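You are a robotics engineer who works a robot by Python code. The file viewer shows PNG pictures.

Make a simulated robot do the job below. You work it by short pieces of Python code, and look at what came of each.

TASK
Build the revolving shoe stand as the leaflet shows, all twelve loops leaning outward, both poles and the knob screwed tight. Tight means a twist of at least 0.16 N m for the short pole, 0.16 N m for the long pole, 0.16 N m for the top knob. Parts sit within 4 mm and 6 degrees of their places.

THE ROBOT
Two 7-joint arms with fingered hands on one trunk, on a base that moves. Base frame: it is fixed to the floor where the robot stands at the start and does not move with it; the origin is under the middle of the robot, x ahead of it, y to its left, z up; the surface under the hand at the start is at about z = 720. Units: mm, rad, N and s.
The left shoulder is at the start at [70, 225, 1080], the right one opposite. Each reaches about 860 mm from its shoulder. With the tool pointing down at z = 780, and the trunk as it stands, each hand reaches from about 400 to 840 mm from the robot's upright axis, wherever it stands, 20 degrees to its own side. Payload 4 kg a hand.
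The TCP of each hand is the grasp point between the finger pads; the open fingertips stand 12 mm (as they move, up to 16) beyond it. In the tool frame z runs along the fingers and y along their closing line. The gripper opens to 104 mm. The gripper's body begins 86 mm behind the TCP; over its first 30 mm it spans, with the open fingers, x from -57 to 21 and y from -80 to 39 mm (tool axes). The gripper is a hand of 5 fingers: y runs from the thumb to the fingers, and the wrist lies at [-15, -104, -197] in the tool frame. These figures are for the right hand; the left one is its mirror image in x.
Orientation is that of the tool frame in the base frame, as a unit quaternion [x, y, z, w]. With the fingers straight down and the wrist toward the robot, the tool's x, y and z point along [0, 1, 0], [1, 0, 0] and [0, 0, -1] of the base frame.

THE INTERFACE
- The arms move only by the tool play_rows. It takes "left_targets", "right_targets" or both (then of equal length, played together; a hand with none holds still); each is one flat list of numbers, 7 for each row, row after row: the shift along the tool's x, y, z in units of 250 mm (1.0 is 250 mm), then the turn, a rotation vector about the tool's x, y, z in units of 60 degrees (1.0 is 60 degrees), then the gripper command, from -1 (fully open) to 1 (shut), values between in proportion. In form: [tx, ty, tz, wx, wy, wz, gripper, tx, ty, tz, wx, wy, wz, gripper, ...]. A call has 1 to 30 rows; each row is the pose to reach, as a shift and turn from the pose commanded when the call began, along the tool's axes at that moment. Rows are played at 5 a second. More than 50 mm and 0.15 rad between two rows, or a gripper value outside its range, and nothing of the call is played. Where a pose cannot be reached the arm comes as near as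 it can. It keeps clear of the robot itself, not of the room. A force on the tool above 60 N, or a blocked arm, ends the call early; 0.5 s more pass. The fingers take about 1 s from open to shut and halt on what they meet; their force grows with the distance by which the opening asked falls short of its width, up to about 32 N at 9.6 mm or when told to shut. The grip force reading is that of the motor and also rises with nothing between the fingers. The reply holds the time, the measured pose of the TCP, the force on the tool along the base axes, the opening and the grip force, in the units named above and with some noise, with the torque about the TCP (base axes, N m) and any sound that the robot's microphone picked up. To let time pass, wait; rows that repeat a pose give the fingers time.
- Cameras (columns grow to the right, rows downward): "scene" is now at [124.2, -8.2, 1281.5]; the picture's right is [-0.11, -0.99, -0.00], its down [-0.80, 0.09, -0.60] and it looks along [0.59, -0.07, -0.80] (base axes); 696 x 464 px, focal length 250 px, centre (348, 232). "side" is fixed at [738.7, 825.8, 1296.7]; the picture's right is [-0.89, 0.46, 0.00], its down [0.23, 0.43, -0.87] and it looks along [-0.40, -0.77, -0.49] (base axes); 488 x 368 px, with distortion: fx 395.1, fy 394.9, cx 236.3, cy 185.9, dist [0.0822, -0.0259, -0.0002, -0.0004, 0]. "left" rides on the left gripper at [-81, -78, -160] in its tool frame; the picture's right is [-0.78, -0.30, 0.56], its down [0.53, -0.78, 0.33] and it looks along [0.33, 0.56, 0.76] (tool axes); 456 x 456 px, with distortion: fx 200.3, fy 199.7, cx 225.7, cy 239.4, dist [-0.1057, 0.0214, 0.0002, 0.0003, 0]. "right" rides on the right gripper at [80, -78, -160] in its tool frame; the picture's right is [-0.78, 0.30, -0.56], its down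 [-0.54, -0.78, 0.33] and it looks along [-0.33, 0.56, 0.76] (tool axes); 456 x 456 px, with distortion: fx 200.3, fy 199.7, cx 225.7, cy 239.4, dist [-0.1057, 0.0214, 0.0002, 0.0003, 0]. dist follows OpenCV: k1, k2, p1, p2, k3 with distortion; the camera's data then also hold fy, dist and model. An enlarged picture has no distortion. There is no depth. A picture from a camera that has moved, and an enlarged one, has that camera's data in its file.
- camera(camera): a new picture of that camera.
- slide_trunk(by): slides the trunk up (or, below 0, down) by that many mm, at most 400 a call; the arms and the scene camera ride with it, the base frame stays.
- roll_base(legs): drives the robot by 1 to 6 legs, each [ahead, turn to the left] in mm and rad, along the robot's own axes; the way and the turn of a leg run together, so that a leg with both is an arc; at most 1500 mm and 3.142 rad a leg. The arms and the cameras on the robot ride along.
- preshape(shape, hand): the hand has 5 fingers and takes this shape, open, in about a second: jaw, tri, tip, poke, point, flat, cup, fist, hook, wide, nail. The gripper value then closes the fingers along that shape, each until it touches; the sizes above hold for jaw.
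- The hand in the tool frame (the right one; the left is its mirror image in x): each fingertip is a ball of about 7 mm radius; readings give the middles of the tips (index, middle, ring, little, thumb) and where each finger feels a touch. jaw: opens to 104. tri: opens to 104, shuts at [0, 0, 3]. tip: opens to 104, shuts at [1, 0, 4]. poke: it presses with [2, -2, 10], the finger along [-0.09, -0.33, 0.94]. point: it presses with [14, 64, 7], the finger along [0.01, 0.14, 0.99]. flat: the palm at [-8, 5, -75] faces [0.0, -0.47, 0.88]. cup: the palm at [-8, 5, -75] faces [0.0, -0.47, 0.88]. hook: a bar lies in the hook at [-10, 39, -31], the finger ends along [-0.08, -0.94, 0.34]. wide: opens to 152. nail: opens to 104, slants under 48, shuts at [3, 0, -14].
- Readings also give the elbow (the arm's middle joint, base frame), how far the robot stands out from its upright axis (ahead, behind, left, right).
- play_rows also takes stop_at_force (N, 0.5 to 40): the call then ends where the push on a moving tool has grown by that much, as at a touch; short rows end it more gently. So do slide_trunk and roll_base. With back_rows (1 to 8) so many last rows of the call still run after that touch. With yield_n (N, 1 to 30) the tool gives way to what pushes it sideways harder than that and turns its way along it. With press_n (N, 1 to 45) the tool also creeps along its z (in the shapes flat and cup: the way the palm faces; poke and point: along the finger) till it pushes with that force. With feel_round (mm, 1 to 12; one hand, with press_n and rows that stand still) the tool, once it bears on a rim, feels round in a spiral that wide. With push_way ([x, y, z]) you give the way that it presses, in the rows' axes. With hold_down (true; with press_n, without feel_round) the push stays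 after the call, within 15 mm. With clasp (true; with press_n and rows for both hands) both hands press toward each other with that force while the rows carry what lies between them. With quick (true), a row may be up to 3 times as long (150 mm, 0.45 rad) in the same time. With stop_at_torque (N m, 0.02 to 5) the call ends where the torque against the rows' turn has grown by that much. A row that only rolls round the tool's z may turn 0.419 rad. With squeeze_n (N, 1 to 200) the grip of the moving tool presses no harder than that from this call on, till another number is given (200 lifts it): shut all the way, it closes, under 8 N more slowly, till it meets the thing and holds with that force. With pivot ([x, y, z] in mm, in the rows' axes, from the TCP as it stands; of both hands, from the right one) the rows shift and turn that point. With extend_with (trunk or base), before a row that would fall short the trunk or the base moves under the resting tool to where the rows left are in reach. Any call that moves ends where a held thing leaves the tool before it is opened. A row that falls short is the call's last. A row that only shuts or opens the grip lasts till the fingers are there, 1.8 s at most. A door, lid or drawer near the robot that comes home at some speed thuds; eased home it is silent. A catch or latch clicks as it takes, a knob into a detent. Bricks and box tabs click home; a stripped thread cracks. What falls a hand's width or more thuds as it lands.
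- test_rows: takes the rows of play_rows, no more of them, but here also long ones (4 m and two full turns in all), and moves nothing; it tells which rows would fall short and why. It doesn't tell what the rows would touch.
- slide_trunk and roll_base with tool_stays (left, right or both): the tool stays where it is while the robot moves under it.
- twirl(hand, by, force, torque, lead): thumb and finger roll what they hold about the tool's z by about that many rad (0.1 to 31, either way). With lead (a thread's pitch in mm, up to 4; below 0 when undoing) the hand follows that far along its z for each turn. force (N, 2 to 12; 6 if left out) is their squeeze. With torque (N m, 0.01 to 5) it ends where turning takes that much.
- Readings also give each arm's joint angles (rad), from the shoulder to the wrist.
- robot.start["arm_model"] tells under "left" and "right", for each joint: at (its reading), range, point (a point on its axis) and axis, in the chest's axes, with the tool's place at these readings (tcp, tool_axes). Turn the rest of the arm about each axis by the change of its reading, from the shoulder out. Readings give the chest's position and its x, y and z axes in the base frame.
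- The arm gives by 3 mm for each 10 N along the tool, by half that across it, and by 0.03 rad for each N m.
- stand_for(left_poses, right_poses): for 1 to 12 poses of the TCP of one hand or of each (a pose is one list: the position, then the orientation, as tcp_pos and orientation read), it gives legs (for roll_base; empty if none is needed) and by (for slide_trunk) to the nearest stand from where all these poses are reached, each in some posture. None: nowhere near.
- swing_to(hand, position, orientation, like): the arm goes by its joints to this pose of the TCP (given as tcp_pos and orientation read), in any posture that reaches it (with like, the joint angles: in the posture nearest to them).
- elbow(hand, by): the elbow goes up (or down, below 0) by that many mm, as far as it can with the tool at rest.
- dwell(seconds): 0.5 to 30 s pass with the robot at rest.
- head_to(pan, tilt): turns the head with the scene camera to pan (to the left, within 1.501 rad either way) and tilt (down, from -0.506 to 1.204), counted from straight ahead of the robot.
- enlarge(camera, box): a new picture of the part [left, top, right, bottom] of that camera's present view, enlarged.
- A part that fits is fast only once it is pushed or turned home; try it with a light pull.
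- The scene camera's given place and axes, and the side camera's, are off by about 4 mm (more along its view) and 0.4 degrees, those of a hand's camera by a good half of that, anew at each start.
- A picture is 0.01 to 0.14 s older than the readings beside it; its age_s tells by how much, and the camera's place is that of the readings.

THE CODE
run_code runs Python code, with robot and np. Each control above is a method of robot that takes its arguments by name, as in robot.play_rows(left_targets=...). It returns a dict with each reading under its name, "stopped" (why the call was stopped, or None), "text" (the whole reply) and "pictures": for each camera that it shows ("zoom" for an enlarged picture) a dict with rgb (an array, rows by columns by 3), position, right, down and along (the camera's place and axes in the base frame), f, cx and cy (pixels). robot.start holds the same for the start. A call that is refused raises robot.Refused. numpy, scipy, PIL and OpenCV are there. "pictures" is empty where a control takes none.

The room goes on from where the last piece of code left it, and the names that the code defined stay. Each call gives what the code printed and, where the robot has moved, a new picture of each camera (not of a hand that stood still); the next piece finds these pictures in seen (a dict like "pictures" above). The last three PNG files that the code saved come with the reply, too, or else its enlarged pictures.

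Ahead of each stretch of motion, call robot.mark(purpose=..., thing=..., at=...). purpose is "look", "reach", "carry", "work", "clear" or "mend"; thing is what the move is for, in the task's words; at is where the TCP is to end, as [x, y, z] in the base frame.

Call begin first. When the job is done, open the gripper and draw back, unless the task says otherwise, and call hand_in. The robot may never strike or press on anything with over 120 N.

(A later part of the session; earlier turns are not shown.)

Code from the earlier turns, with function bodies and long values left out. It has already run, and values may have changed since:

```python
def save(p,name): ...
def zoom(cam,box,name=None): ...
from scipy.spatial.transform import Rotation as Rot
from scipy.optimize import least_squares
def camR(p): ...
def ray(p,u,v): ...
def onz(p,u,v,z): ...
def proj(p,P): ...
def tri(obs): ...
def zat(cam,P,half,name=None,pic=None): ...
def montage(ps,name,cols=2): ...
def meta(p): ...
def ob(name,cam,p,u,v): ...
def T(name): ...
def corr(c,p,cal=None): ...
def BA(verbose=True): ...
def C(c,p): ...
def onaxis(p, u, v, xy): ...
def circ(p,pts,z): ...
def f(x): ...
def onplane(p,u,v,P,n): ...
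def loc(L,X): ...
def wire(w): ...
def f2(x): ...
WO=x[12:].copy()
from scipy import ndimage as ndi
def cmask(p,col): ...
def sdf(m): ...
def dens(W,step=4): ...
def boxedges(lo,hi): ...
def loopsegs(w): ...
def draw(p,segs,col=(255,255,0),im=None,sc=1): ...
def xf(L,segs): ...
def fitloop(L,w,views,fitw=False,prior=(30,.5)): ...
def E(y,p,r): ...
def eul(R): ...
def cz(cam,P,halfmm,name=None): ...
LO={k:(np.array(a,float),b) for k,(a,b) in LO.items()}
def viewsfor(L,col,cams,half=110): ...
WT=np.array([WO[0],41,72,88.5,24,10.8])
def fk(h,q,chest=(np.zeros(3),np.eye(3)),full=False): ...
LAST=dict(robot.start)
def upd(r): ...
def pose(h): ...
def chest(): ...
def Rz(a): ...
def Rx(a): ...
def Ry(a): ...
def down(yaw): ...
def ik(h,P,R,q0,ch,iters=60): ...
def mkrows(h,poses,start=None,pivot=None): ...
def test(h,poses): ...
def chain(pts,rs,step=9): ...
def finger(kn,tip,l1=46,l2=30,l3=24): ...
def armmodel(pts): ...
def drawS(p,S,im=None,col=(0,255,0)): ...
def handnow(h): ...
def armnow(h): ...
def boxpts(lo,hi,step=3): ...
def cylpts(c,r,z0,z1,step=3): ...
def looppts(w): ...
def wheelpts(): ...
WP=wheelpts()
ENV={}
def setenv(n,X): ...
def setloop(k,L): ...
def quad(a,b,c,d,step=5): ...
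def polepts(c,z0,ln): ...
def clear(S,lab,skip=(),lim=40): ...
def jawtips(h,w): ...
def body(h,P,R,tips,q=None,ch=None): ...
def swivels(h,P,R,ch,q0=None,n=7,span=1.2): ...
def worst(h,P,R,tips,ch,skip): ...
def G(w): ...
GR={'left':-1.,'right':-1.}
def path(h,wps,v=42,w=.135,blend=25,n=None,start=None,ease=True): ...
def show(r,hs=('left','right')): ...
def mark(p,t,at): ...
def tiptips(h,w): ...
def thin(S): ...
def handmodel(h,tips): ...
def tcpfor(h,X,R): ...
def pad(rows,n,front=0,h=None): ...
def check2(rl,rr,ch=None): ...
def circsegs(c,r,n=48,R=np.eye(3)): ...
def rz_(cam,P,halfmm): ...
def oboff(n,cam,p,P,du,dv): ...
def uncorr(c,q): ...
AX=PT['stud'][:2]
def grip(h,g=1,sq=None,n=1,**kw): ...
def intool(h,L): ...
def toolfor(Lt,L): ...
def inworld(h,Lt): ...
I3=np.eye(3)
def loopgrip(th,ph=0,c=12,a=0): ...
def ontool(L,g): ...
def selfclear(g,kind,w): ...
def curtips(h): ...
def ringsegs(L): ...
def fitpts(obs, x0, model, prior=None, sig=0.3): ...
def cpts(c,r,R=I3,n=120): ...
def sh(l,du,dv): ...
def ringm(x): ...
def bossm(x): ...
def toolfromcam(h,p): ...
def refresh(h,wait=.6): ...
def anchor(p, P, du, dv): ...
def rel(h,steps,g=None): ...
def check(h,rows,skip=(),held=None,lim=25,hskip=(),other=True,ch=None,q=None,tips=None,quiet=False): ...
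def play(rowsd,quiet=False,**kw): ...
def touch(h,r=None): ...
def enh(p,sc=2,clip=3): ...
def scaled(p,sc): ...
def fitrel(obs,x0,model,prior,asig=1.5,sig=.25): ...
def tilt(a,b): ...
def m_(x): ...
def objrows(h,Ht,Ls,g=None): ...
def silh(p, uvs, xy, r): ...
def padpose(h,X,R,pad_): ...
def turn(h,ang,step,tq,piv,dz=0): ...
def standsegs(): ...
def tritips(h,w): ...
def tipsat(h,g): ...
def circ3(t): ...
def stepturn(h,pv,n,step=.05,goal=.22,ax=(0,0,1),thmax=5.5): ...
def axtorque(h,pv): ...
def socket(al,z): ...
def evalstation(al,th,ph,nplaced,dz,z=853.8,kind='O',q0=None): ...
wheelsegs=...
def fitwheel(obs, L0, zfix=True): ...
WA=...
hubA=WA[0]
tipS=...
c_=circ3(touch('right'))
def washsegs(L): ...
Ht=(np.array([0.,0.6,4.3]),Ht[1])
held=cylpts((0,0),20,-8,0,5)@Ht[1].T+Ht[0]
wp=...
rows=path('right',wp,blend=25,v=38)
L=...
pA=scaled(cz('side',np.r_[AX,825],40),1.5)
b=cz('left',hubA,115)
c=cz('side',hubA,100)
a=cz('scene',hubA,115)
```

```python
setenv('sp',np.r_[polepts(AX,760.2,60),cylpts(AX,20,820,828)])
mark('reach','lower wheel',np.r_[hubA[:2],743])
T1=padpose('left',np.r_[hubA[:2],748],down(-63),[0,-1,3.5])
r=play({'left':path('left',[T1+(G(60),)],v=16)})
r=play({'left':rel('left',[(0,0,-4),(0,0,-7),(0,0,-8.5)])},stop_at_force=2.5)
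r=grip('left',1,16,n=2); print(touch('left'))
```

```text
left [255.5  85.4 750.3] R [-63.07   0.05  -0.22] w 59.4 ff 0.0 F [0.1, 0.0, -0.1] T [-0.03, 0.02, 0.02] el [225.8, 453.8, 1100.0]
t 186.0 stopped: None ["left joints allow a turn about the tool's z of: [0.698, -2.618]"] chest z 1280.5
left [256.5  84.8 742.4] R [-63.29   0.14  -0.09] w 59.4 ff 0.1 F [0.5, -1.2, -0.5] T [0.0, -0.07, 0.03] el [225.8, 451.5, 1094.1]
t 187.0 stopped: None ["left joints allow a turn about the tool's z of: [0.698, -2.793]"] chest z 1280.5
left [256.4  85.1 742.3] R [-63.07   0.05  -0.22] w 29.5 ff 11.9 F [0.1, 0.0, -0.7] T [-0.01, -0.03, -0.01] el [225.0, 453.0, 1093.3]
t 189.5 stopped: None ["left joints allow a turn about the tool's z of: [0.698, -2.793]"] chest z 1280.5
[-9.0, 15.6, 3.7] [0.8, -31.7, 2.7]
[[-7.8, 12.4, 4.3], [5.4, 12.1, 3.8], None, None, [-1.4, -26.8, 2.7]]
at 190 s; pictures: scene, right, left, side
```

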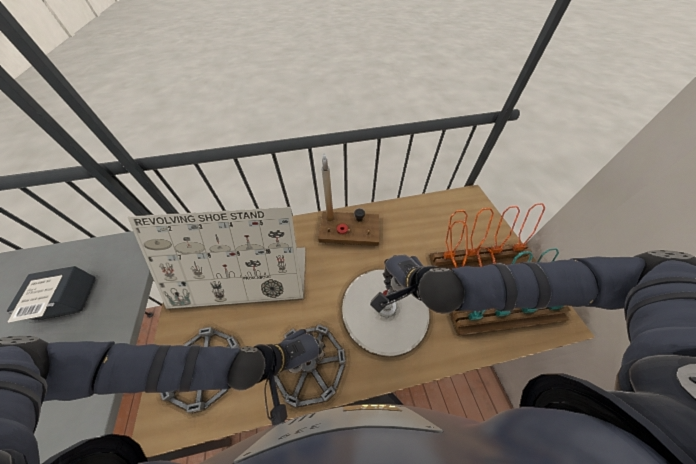

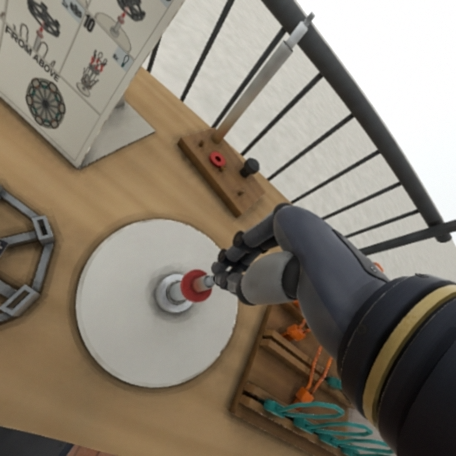

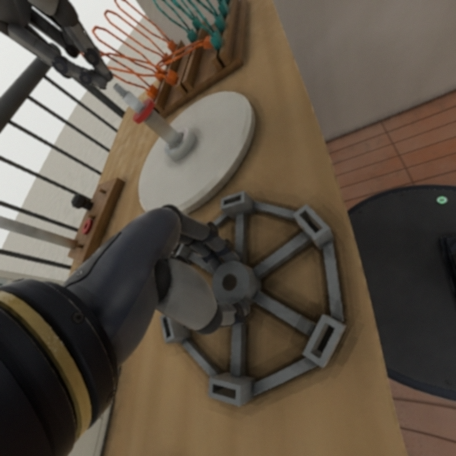

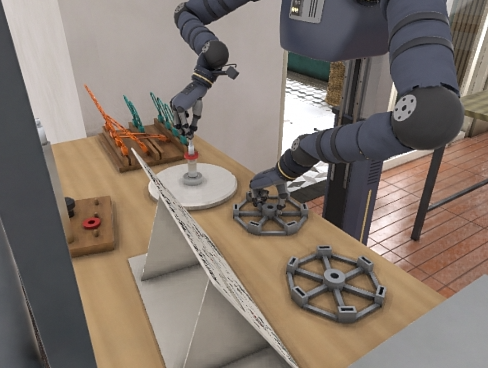

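```python
c_=circ3(touch('left')); P,R=pose('left')
Ht=(np.r_[c_,P[2]-745.7],R.T@WA[1]); ENV.pop('whA',None); print(Ht[0])
mark('carry','lower wheel',np.r_[AX,850])
r=upd(robot.slide_trunk(by=50)); show(r); print(touch('left'))
r=upd(robot.preshape(shape='tip',hand='right')); GR['right']=-1
L=inworld('left',Ht)
b=cz('left',L[0],115); c=cz('side',L[0],100); a=cz('scene',L[0],115)
montage([draw(b,wheelsegs(L)),draw(c,wheelsegs(L)),draw(a,wheelsegs(L))],'a.png'); print(touch('left'),LAST['left_finger_force'])
```

```text
[-1.63 -6.72 -3.4 ]
left [255.5  84.9 794.1] R [-63.07   0.05  -0.22] w 27.9 ff 15.9 F [-0.9, -0.1, -1.3] T [0.01, 0.0, 0.02] el [227.5, 454.5, 1147.6]
right [ 375.6 -143.2  939.1] R [10.14  0.13  0.34] w 0.0 ff 9.1 F [-0.6, 0.4, 0.6] T [0.0, 0.0, 0.03] el [228.3, -478.9, 1190.6]
t 190.7 stopped: None [] chest z 1329.9
[[-8.2, 11.9, 3.8], [6.8, 10.3, 4.6], None, None, [-2.2, -27.2, 2.9]]
[[-7.4, 12.4, 4.5], [5.3, 11.6, 3.9], None, None, [-1.5, -27.2, 3.0]] 16.2
at 192 s; pictures: scene, right, left, side, a.png
```

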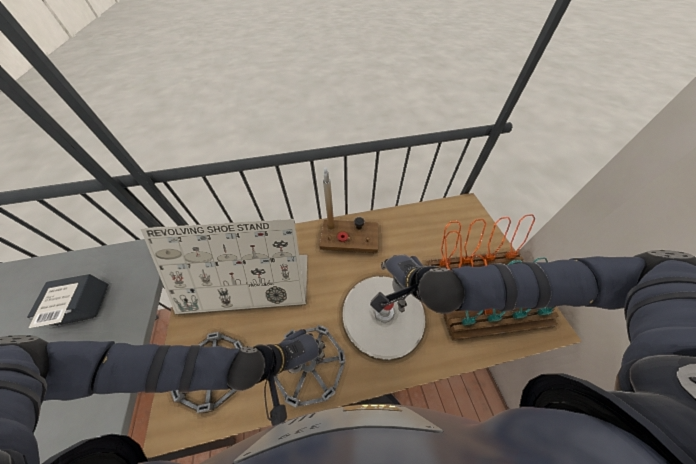

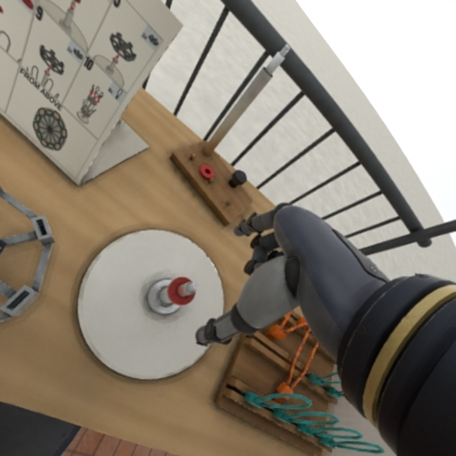

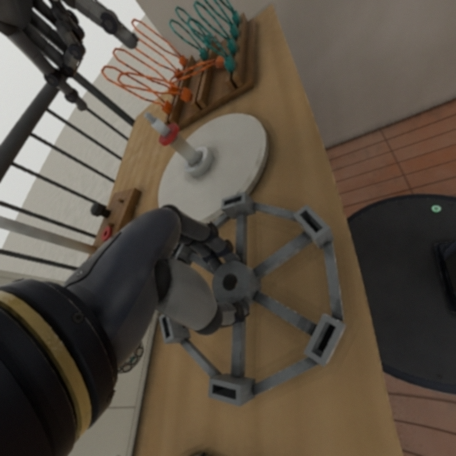

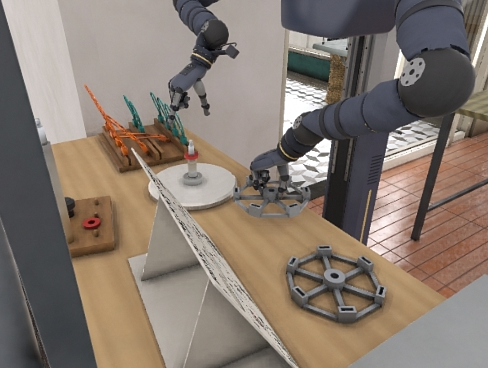

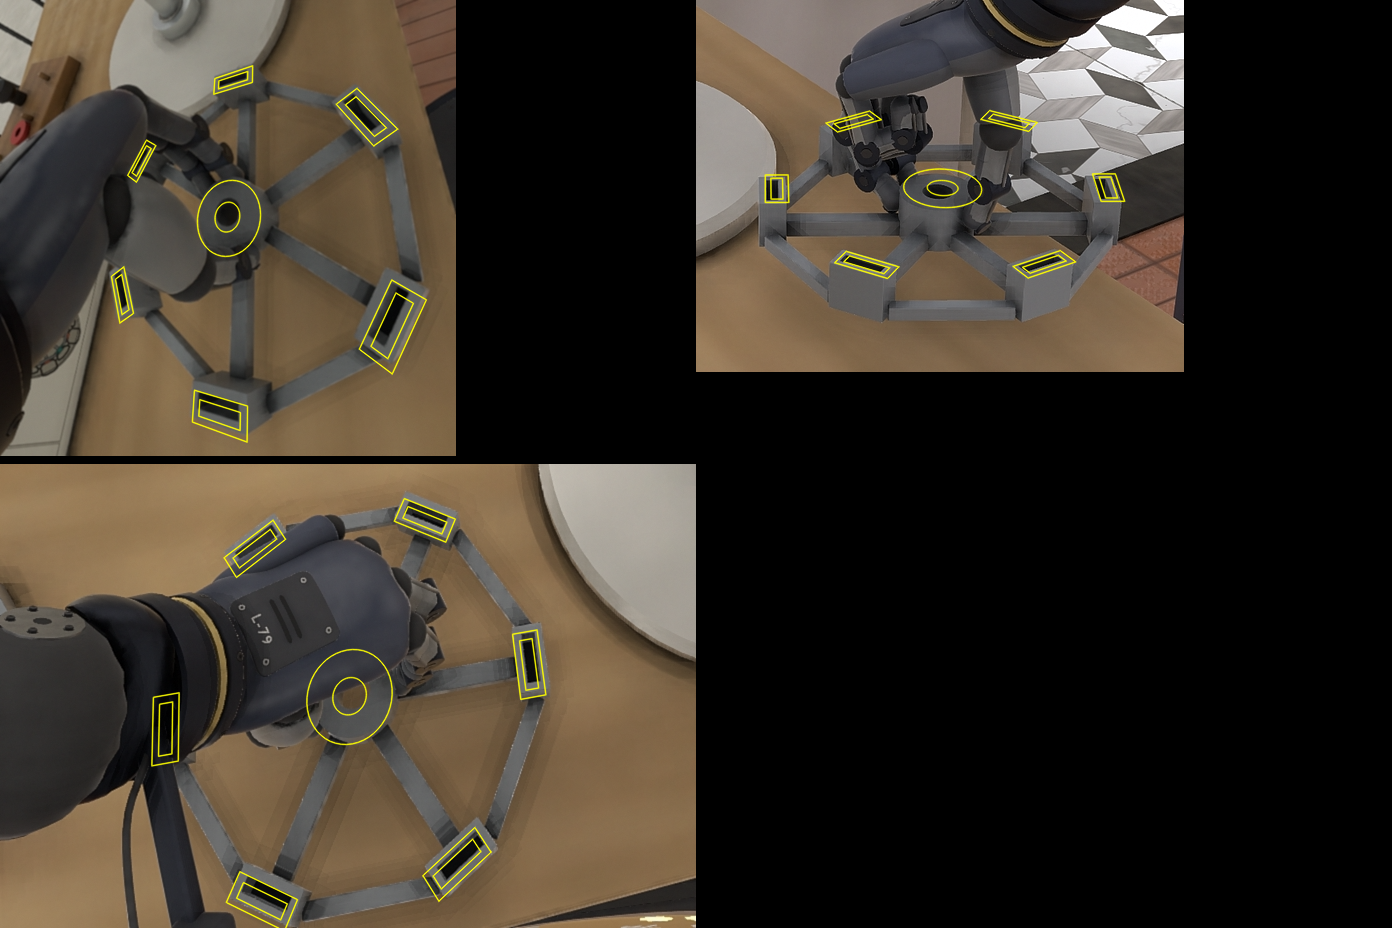

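```python
def gray(p):
    if '_g' not in p: p['_g']=ndi.gaussian_filter(np.asarray(p['rgb']).astype(float).mean(2),1.0)
    return p['_g']
def rectedge(c,R,ha,hb,n=7):
    X=[];N=[];T_=[]
    for ax,h1,h2,m in((0,ha,hb,n),(1,hb,ha,max(2,int(n*ha/hb)))):
        e=np.eye(3)[ax]; t=np.eye(3)[1-ax]
        for s in(1,-1):
            for u in np.linspace(-h2*.8,h2*.8,m): X.append(s*h1*e+u*t);N.append(s*e);T_.append(t)
    return c+np.array(X)@R.T,np.array(N)@R.T,np.array(T_)@R.T
def circedge(c,R,r,n=24):
    a=np.linspace(0,2*np.pi,n,endpoint=False); N=np.c_[np.cos(a),np.sin(a),0*a]; T_=np.c_[-np.sin(a),np.cos(a),0*a]
    return c+r*N@R.T,N@R.T,T_@R.T
def cat(es): return [np.concatenate([e[i] for e in es]) for i in range(3)]+[np.concatenate([np.full(len(e[0]),e[3]) for e in es])]
def hidden(p,X,S,mar=1.5):
    d=X-p['position']; Ln=np.linalg.norm(d,axis=1); d=d/Ln[:,None]; c=S[:,:3]-p['position']; keep=np.linalg.norm(c,axis=1)>S[:,3]+12; c=c[keep]; r=S[keep,3]
    t=d@c.T; dist=np.sqrt(np.maximum((c**2).sum(1)[None]-t**2,0)); return ((dist<r[None]+mar)&(t>0)&(t<Ln[:,None]+2)).any(1)
def robotS(): return np.r_[handnow('left'),handnow('right'),armnow('left'),armnow('right')]
def edgefit(views,x0,model,prior,asig,rng=(4,2,1),show_=None,minG=2.5,S=None):
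    n=len(x0); x0=np.array(x0,float); x=np.r_[x0,np.zeros(2*len(views))]; S=robotS() if S is None else S; asig=np.repeat(np.broadcast_to(asig,len(views)),2)
    def cam(i,x):
        p=views[i]; q=dict(p); q['position']=p['position']+p['right']*x[n+2*i]+p['down']*x[n+2*i+1]; return q
    for rg in rng:
        X,N,T_,pol=model(x[:n]); M=[]
        for i,p in enumerate(views):
            q=cam(i,x); g=gray(p); uv=proj(q,X); t=proj(q,X+T_*.5)-uv; nn=np.c_[-t[:,1],t[:,0]]; nn/=np.linalg.norm(nn,axis=1)[:,None]+1e-9
            nn*=np.sign(((proj(q,X+N*.5)-uv)*nn).sum(1))[:,None]; mm=((X-q['position'])@q['along'])/q['f']
            s=np.linspace(-1,1,33); off=s[None]*(rg/mm)[:,None]; pts=uv[:,None]+off[...,None]*nn[:,None]
            I=lambda z: ndi.map_coordinates(g,[z[...,1],z[...,0]],order=1,mode='nearest')
            Gd=(I(pts+nn[:,None])-I(pts-nn[:,None]))/2; Gd=np.where(pol[:,None]==0,np.abs(Gd),Gd*pol[:,None])
            k=np.argmax(Gd*(1-.35*s[None]**2),1); ii=np.arange(len(X))
            ok=(Gd[ii,k]>minG)&(k>0)&(k<32)&(mm>0)&(uv>4).all(1)&(uv[:,0]<g.shape[1]-5)&(uv[:,1]<g.shape[0]-5)&~hidden(q,X,S)
            M.append((ok,pts[ii,k],nn,mm))
        def res(x):
            X=model(x[:n])[0]; r=[]
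            for i,(ok,tg,nn,mm) in enumerate(M): r.append((((proj(cam(i,x),X)-tg)*nn).sum(1)*mm)[ok]/.35)
            return np.r_[np.concatenate(r),(x[:n]-x0)/np.array(prior),x[n:]/asig]
        s=least_squares(res,x,loss='cauchy',f_scale=max(1,rg/1.2)); x=s.x
    m=len(s.fun)-len(x); qs=[cam(i,x) for i in range(len(views))]
    print('edgefit',x[:n],'shifts',x[n:],'n',[int(a[0].sum()) for a in M],'med',round(float(np.median(np.abs(s.fun[:m])))*.35,2))
    return x[:n],qs
def wheeledges(c,R,ks=range(6),hub=True):
    es=[rectedge(c+R@Rz(60*k)@[90,0,0],R@Rz(60*k),3.2,11.4)+(1,) for k in ks]
    return es+([circedge(c,R,8.3,16)+(1,)] if hub else [])
def fitW(views,L0,asig,extra=[],prior=(5,5,5,5,3,3),ks=range(6),hub=True,rng=(4,2,1)):
    y0=eul(L0[1])[0]; e0=Rot.from_matrix(L0[1]@Rz(-y0)).as_rotvec()
    x,qs=edgefit(views,list(L0[0])+[y0,np.degrees(e0[0]),np.degrees(e0[1])],lambda x:cat(wheeledges(x[:3],tilt(x[4],x[5])@Rz(x[3]),ks,hub)+extra),prior,asig,rng)
    return (x[:3],tilt(x[4],x[5])@Rz(x[3])),qs
Lw,qs=fitW([b,c,a],L,[1,.3,.7]); print(Lw[0]-L[0])
montage([draw(q,wheelsegs(Lw)) for q in qs],'a.png')
Ht=intool('left',Lw); held=WP[::4]@Ht[1].T+Ht[0]
wp=[toolfor(Ht,([275,60,880],Rz(38))),toolfor(Ht,([335,-50,918],Rz(58))),toolfor(Ht,(np.r_[AX+[-3,6],918],Rz(77))),toolfor(Ht,(np.r_[AX,901],Rz(78)))]
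rowsL=path('left',wp,blend=25,v=36)
gO5=loopgrip(32,0,13); Pg,Rg=ontool(LO['O5'],gO5)
rowsR=path('right',[([420,-280,955],down(-45)@Ry(5),G(60)),(Pg-Rg[:,2]*130+[-10,8,0],Rg,G(48)),(Pg-Rg[:,2]*45,Rg)],blend=35)
N=max(len(rowsL)+4,len(rowsR)); rowsL=pad(rowsL,N,N-len(rowsL),'left'); rowsR=pad(rowsR,N)
ok=check('right',rowsR,other=False)&check('left',rowsL,other=False,held=held,tips=curtips('left')); m=check2(rowsL,rowsR)
```

```text
edgefit [252.95  88.91 796.42  33.12   1.    -0.68] shifts [-0.49  1.8  -0.    0.08  0.25  0.92] n [99, 91, 81] med 0.12
[ 2.03 -1.45 -1.4 ]
right 17 rows; ik err 0.2 joint margin 0.16 j 4 q [ 0.62  0.86 -1.3   1.61  0.39 -1.64  2.52] elbow [ 210.24 -461.76 1145.73] 
   {'O5': (22.7, 'th', 16.0)}
left 17 rows; ik err 0.1 joint margin 0.28 j 4 q [ 0.78  0.04 -1.6   1.71  0.14 -1.46  1.38] elbow [ 302.22  216.76 1093.44] 
   {'sp*': (16.6, 'held', 15.5), 'sp': (21.4, 'f1', 16.0)}
arm-arm [212, 224, 237, 252, 269, 286, 296, 288, 266, 232, 200, 170, 141, 115, 79, 56, 51]
at 192 s; pictures: a.png
```

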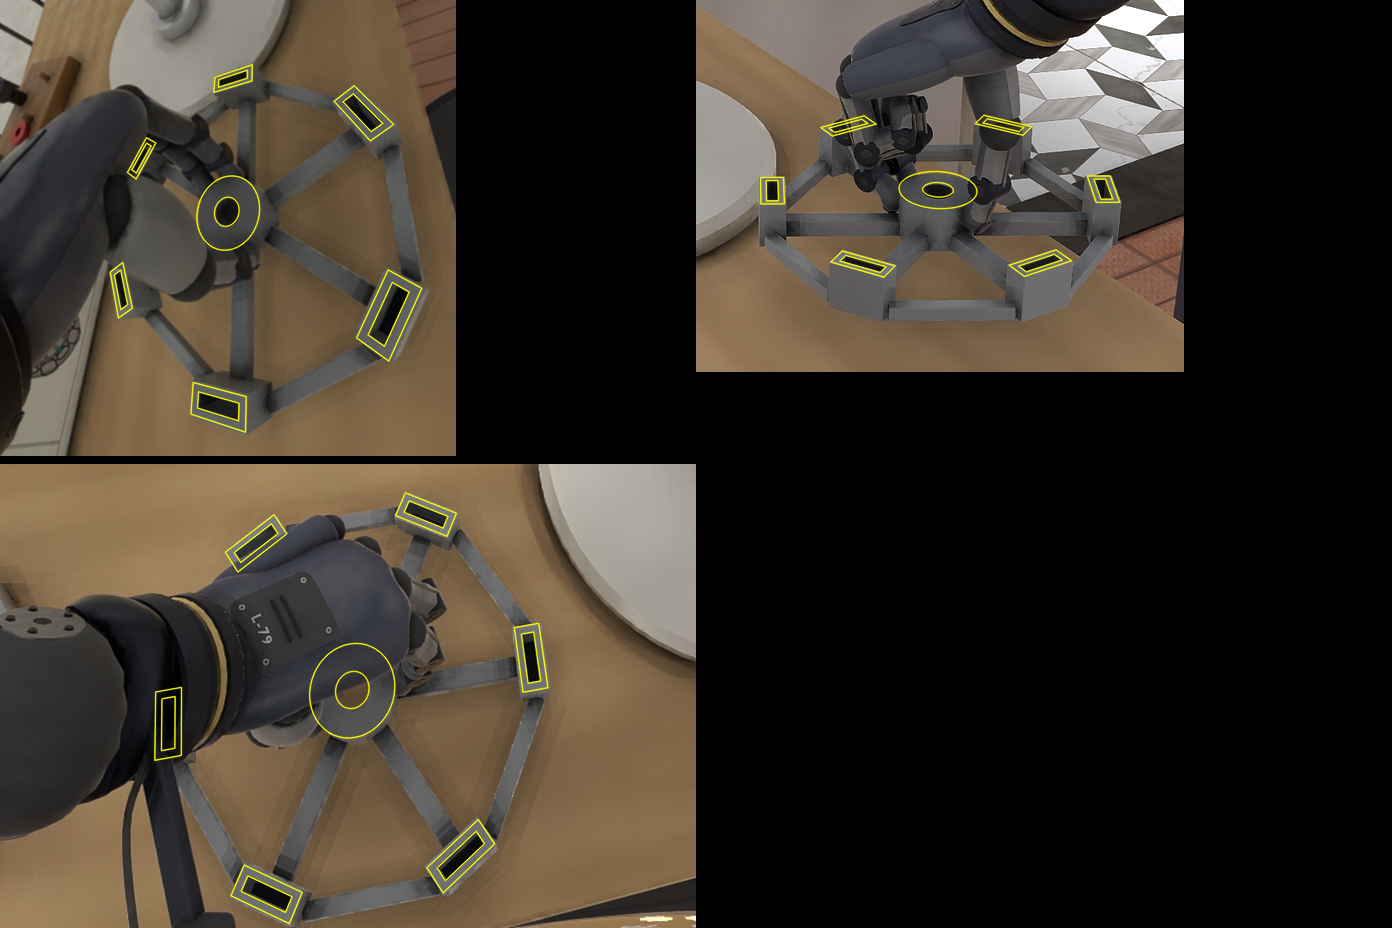

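```python
m2=check2(rowsL+[toolfor(Ht,(np.r_[AX,853],Rz(78)))+(1,)],rowsR+rowsR[-1:])
if ok and min(m,m2)>30:
    r=play({'left':rowsL,'right':rowsR}); L=inworld('left',Ht); print(L[0],eul(L[1]))
    b=cz('left',L[0],115); c=cz('side',L[0]-[0,0,30],100); a=cz('scene',L[0],115)
    Lw,qs=fitW([b,c,a],L,[1.2,.3,.8]); print(Lw[0][:2]-AX)
    def standsegs(): return circsegs(np.r_[AX,758.3],27.8)+circsegs(np.r_[AX,828],20)+circsegs(np.r_[AX,870.3],4.2)+circsegs(np.r_[AX,854.3],7)
    montage([draw(q,standsegs(),(0,255,0),draw(q,wheelsegs(Lw),sc=1.4),sc=1.4) for q in qs],'a.png')
```

```text
arm-arm [212, 224, 237, 252, 269, 286, 296, 288, 266, 232, 200, 170, 141, 115, 79, 56, 51, 70]
left [ 381.4 -145.1  896.1] R [-18.38  -0.87  -1.34] w 26.5 ff 15.7 F [0.4, 0.6, -1.3] T [0.0, 0.0, -0.02] el [299.7, 217.9, 1090.0]
right [ 446.5 -389.2  817.5] R [-90.55  -3.99   5.87] w 48.2 ff 0.0 F [-0.3, -0.1, -0.3] T [-0.01, 0.03, -0.02] el [208.8, -464.9, 1144.3]
t 197.9 stopped: None ["left joints allow a turn about the tool's z of: [1.222, -0.698]", "right joints allow a turn about the tool's z of: [1.222, -6.283]"] chest z 1329.4
[ 376.96 -144.07  898.05] [77.8   0.1  -0.34]
edgefit [ 376.08 -145.52  899.55   79.24   -0.94   -0.27] shifts [-0.2  -0.1  -0.1   0.43  0.69  1.31] n [100, 106, 47] med 0.11
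[-0.52 -1.46]
at 198 s; pictures: scene, right, left, side, a.png
```

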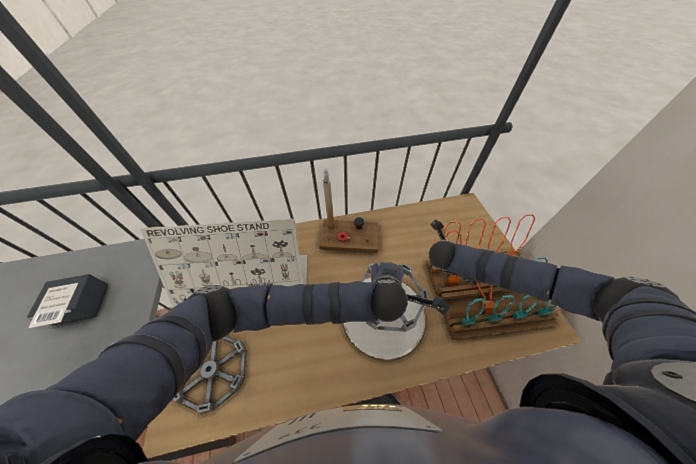

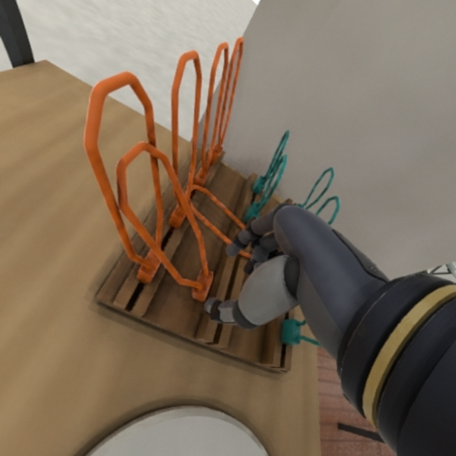

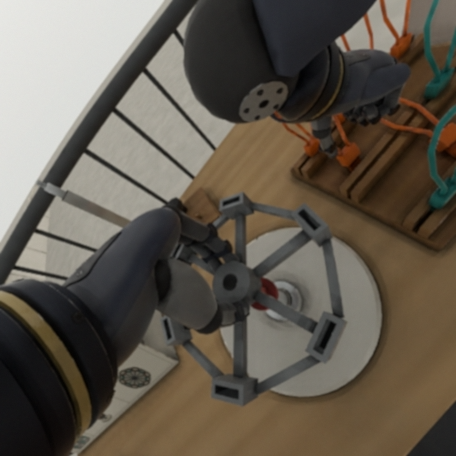

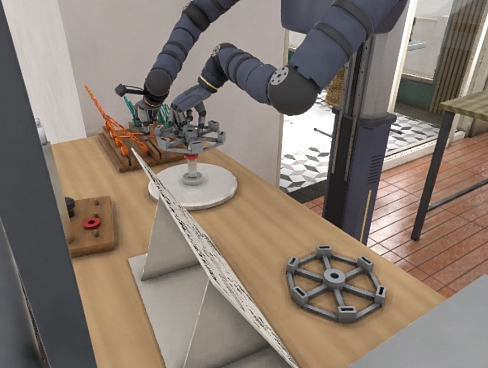

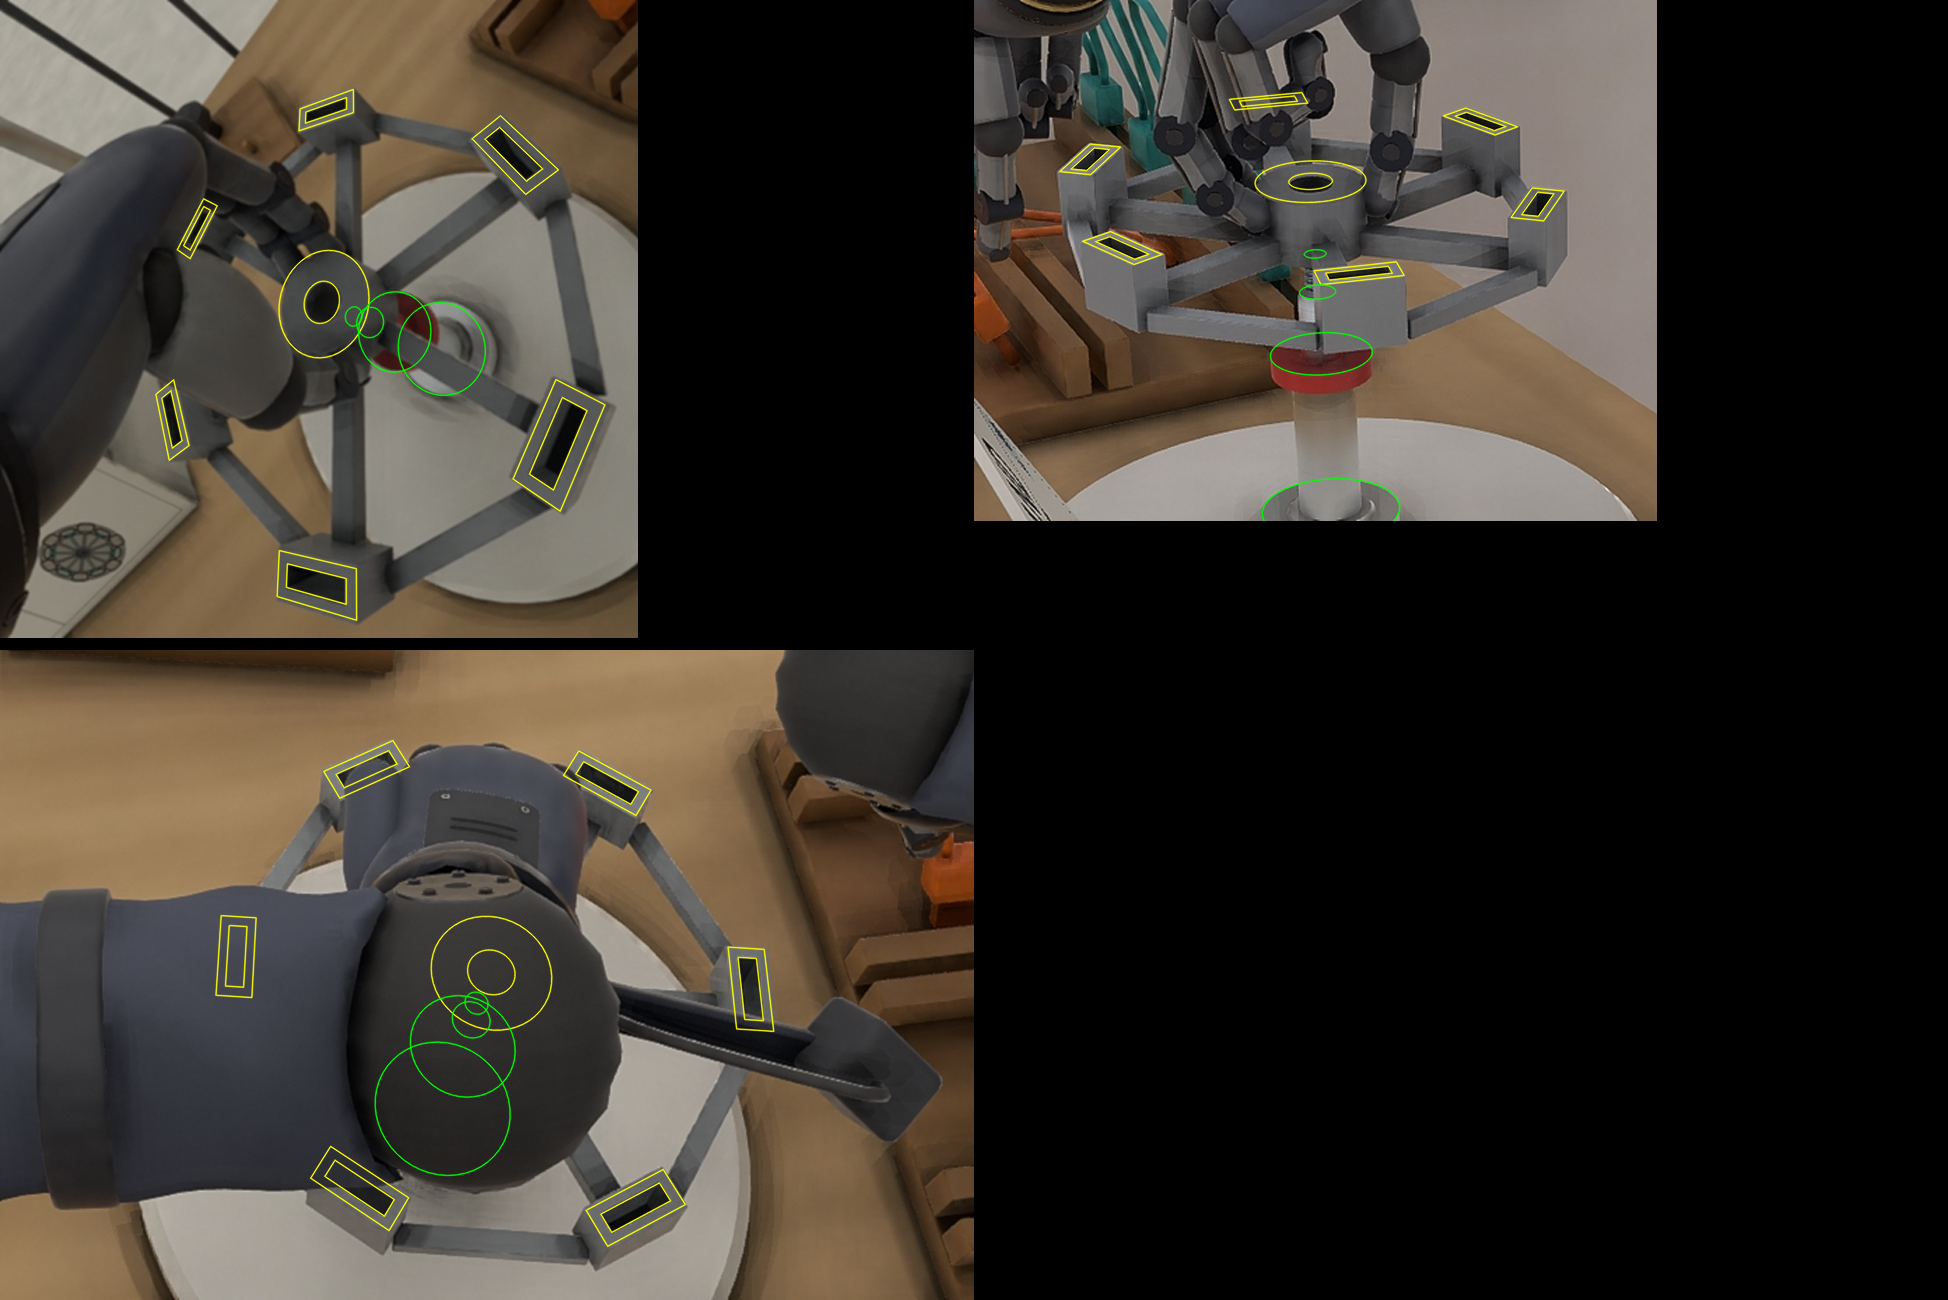

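```python
Ht=intool('left',Lw)
rows=objrows('left',Ht,[(np.r_[AX,z],Rz(79)) for z in(896,891,886,881,877,873,868,863,858,854,851,849)])
r=play({'left':rows},stop_at_force=4); L=inworld('left',Ht); print(L[0],eul(L[1]),touch('left'))
save(scaled(cz('side',np.r_[AX,845],70),1.6),'a.png')
```

```text
left [ 382.  -144.9  851.4] R [-18.23  -0.05  -0.32] w 26.5 ff 15.9 F [-0.1, -0.1, -0.6] T [0.0, -0.04, -0.02] el [288.0, 213.1, 1079.9]
t 201.0 stopped: stopped in row 12 (left hand): the force on the tool changed by as much as was asked; the commanded pose now lies on the row's line, as far along as the tool got ["left joints allow a turn about the tool's z of: [1.222, -0.524]", "stopped in row 12 (left hand): the force on the tool changed by as much as was asked; the commanded pose now lies on the row's line, as far along as the tool got"] chest z 1329.4
[ 376.71 -145.41  854.88] [79.4  -0.24  0.24] [[-6.4, 12.1, 4.8], [5.9, 11.2, 3.3], None, None, [-2.3, -26.8, 2.3]]
at 201 s; pictures: scene, left, side, a.png
```

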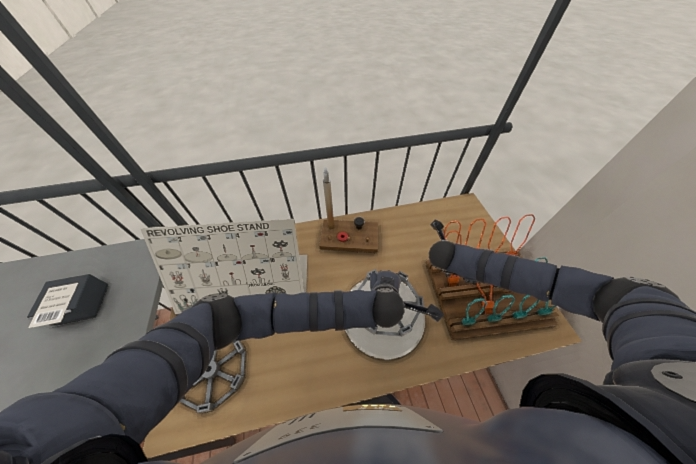

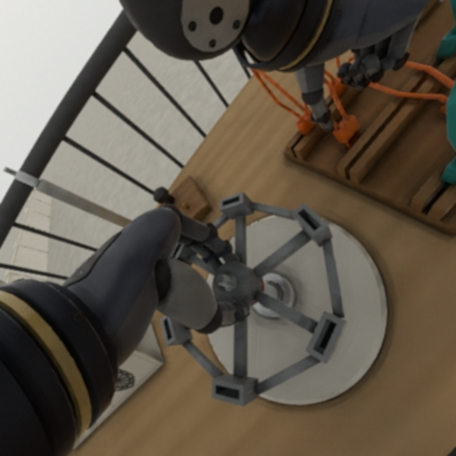

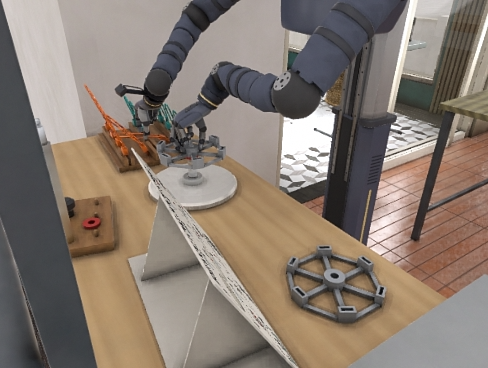

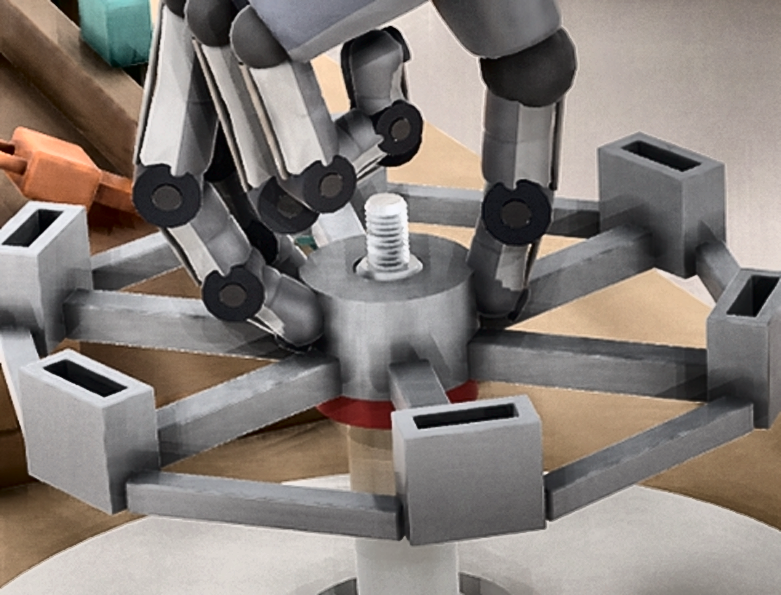

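```python
mark('clear','lower wheel',[275,150,910])
r=grip('left',G(62),200)
P,R=pose('left')
rowsL=path('left',[(P+[0,0,45],R),(P+[-10,30,75],R),([300,90,925],down(-50)),([275,150,910],down(-60))],blend=30)
if check('left',rowsL): r=play({'left':rowsL})
WH=(np.r_[AX,853.3],Rz(79))
def wviews(WH,cams=('side','scene','left'),half=110): return [cz(c,WH[0],half) for c in cams]
WH,qs=fitW(wviews(WH),WH,[.3,.8,1.2]); setenv('wh',WP@WH[1].T+WH[0]); print(WH[0][:2]-AX)
montage([draw(q,wheelsegs(WH)) for q in qs],'b.png')
def fitloop2(k,L,cams,asig,half=None,prior=(6,.1),S=None,extra=None):
    col='o' if k[0]=='O' else 't'; w=WO if col=='o' else WT; half=half or (105 if col=='o' else 78)
    P=L[0]+L[1]@[15,0,76 if col=='o' else 50]; V=[cz(c,P,half) if isinstance(c,str) else c for c in cams]; Ds=[sdf(cmask(p,col)) for p in V]
    W=wire(w); Wd=np.concatenate([np.linspace(a,b,n,endpoint=False) for a,b,n in zip(W[:-1],W[1:],(2,14,14,5,5,5,14,14,2))])[2:-1]
    S=robotS() if S is None else S; vis=[~hidden(p,L[0]+Wd@L[1].T,S,2) for p in V]; asig=np.repeat(asig,2)
    def cam(i,x):
        p=V[i]; q=dict(p); q['position']=p['position']+p['right']*x[6+2*i]+p['down']*x[7+2*i]; return q
    def res(x):
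        X=L[0]+x[:3]+Wd@(Rot.from_rotvec(x[3:6]).as_matrix()@L[1]).T; r=[]
        for i,D in enumerate(Ds):
            p=cam(i,x); uv=proj(p,X); dep=(X-p['position'])@p['along']
            d=ndi.map_coordinates(D,[uv[:,1],uv[:,0]],order=1,mode='nearest')*dep/p['f']+2.6
            ok=(uv[:,0]>2)&(uv[:,1]>2)&(uv[:,0]<D.shape[1]-3)&(uv[:,1]<D.shape[0]-3)&vis[i]
            r.append(np.where(ok,np.maximum(d,0),0.5))
        return np.r_[np.concatenate(r),x[:3]/prior[0],x[3:6]/prior[1],x[6:]/asig*.6]
    x=np.zeros(6+2*len(V))
    for fs in(3,1,.7): s=least_squares(res,x,loss='cauchy',f_scale=fs,x_scale=np.r_[1,1,1,.01,.01,.01,np.ones(len(x)-6)]); x=s.x
    out=(L[0]+x[:3],Rot.from_rotvec(x[3:6]).as_matrix()@L[1]); print('loop',k,out[0],eul(out[1]),'d',x[:3],'shifts',x[6:],'med',round(float(np.median(s.fun)),2))
    return out,[cam(i,x) for i in range(len(V))]
def lsegs(k,L): return xf(L,loopsegs(WO if k[0]=='O' else WT))
L,qs=fitloop2('O5',LO['O5'],['right','side','left'],[1.2,.3,1.2])
montage([drawS(q,tipS('right'),draw(q,lsegs('O5',L))) for q in qs],'a.png',3)
```

```text
left [ 382.4 -144.4  851.3] R [-18.23  -0.05  -0.32] w 63.3 ff 0.1 F [0.3, -0.1, -0.2] T [-0.01, -0.01, 0.0] el [286.1, 212.3, 1081.4]
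t 202.5 stopped: None ["left joints allow a turn about the tool's z of: [1.222, -0.524]"] chest z 1329.4
[-9.1, 38.0, 4.5] [-0.7, -40.2, 3.0]
left 11 rows; ik err 0.0 joint margin 0.12 j 4 q [ 0.97  1.18 -1.94  2.37  0.27 -0.6   0.66] elbow [ 184.74  522.87 1242.48] 
   {'sp': (18.2, 'th', 0.0)}
left [276.9 151.  908.4] R [-60.2   -0.42   0.24] w 62.6 ff 0.0 F [-0.1, 1.0, 1.5] T [0.01, -0.01, -0.02] el [182.5, 520.0, 1242.2]
t 205.1 stopped: None ["left joints allow a turn about the tool's z of: [0.524, -1.571]"] chest z 1328.8
edgefit [ 377.36 -145.59  853.9    79.21    0.05   -0.09] shifts [-1.33  0.44  1.24  0.03 -0.82 -0.07] n [121, 120, 114] med 0.11
[ 0.75 -1.53]
loop O5 [ 444.34 -391.97  758.38] [-2.41 26.06 -3.83] d [-0.57 -0.65 -0.26] shifts [-2.96  0.52 -0.01 -0.04  0.41 -1.59] med 0.41
at 205 s; pictures: scene, left, side, b.png, a.png
```

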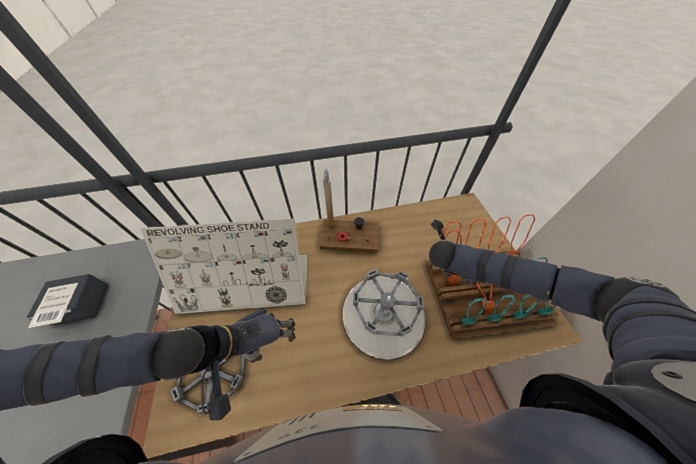

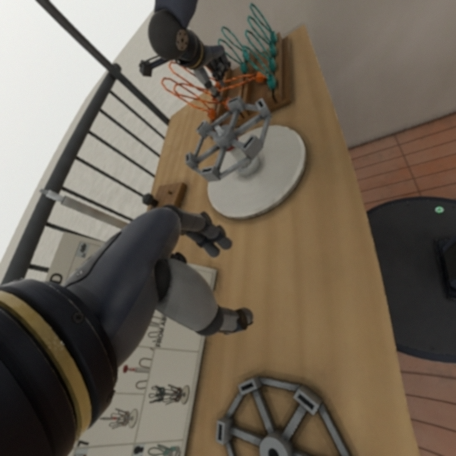

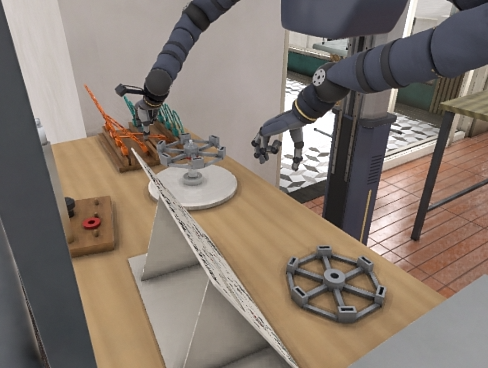

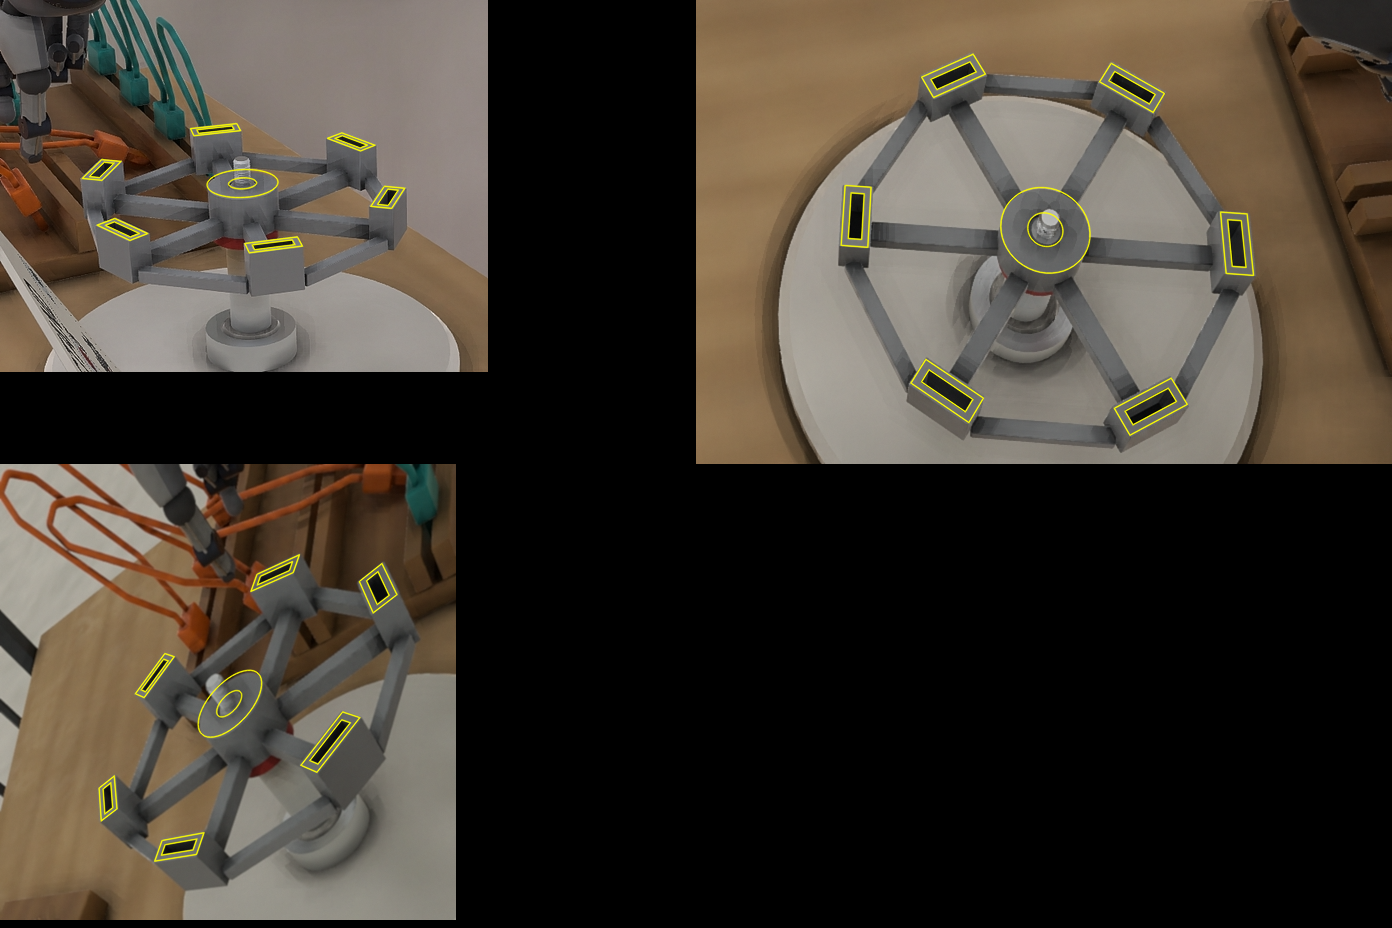

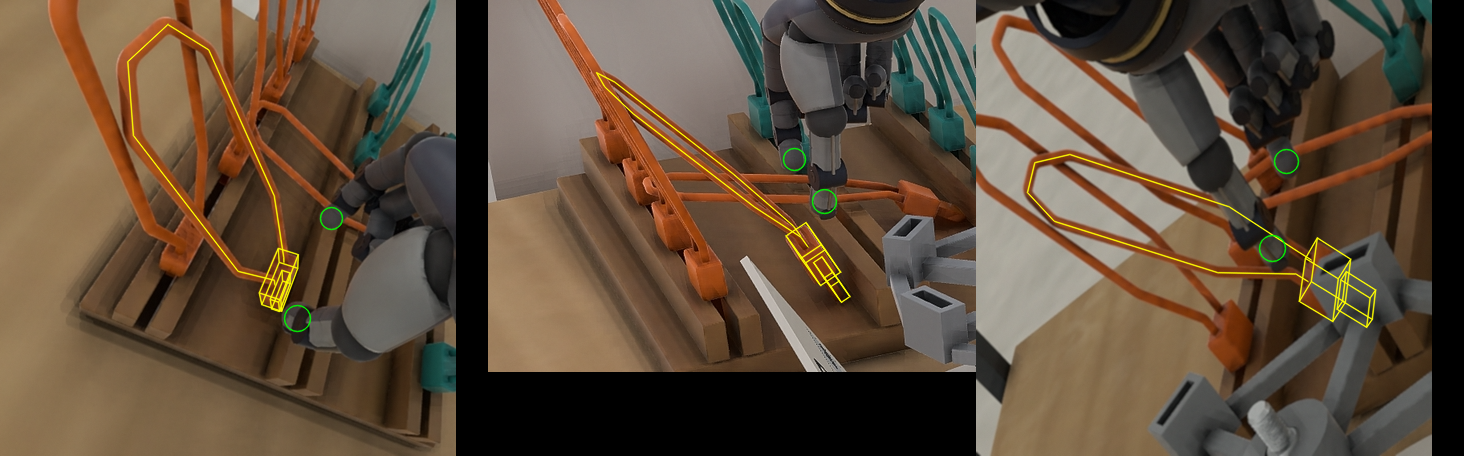

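```python
setloop('O5',L)
Pg,Rg=ontool(LO['O5'],gO5)
mark('reach','orange loop',Pg)
rows=path('right',[(Pg,Rg,G(44))],v=16)
if check('right',rows): r=play({'right':rows})
print(pose('right')[0]-Pg)
a=cz('right',L[0]+[5,0,15],38); c=cz('side',L[0]+[5,0,15],38)
montage([drawS(q,tipS('right'),draw(q,lsegs('O5',L))) for q in(a,c)]+[a,c],'a.png')
```

```text
right 5 rows; ik err 0.1 joint margin 0.37 j 6 q [ 0.59  0.78 -1.32  1.44  0.36 -1.53  2.53] elbow [ 212.91 -443.79 1126.02] 
   {'O5': (3.3, 'th', 4.0), 'O6': (19.8, 'f0', 4.0), 'rack': (19.2, 'th', 4.0)}
right [ 448.4 -392.1  773.2] R [-90.4   -3.42   5.86] w 43.7 ff 0.1 F [0.0, 0.2, 0.7] T [-0.01, 0.04, 0.0] el [210.9, -443.9, 1124.7]
t 206.5 stopped: None ["right joints allow a turn about the tool's z of: [2.094, -6.283]"] chest z 1328.9
[-1.1  -0.18 -0.43]
at 207 s; pictures: scene, right, side, a.png
```

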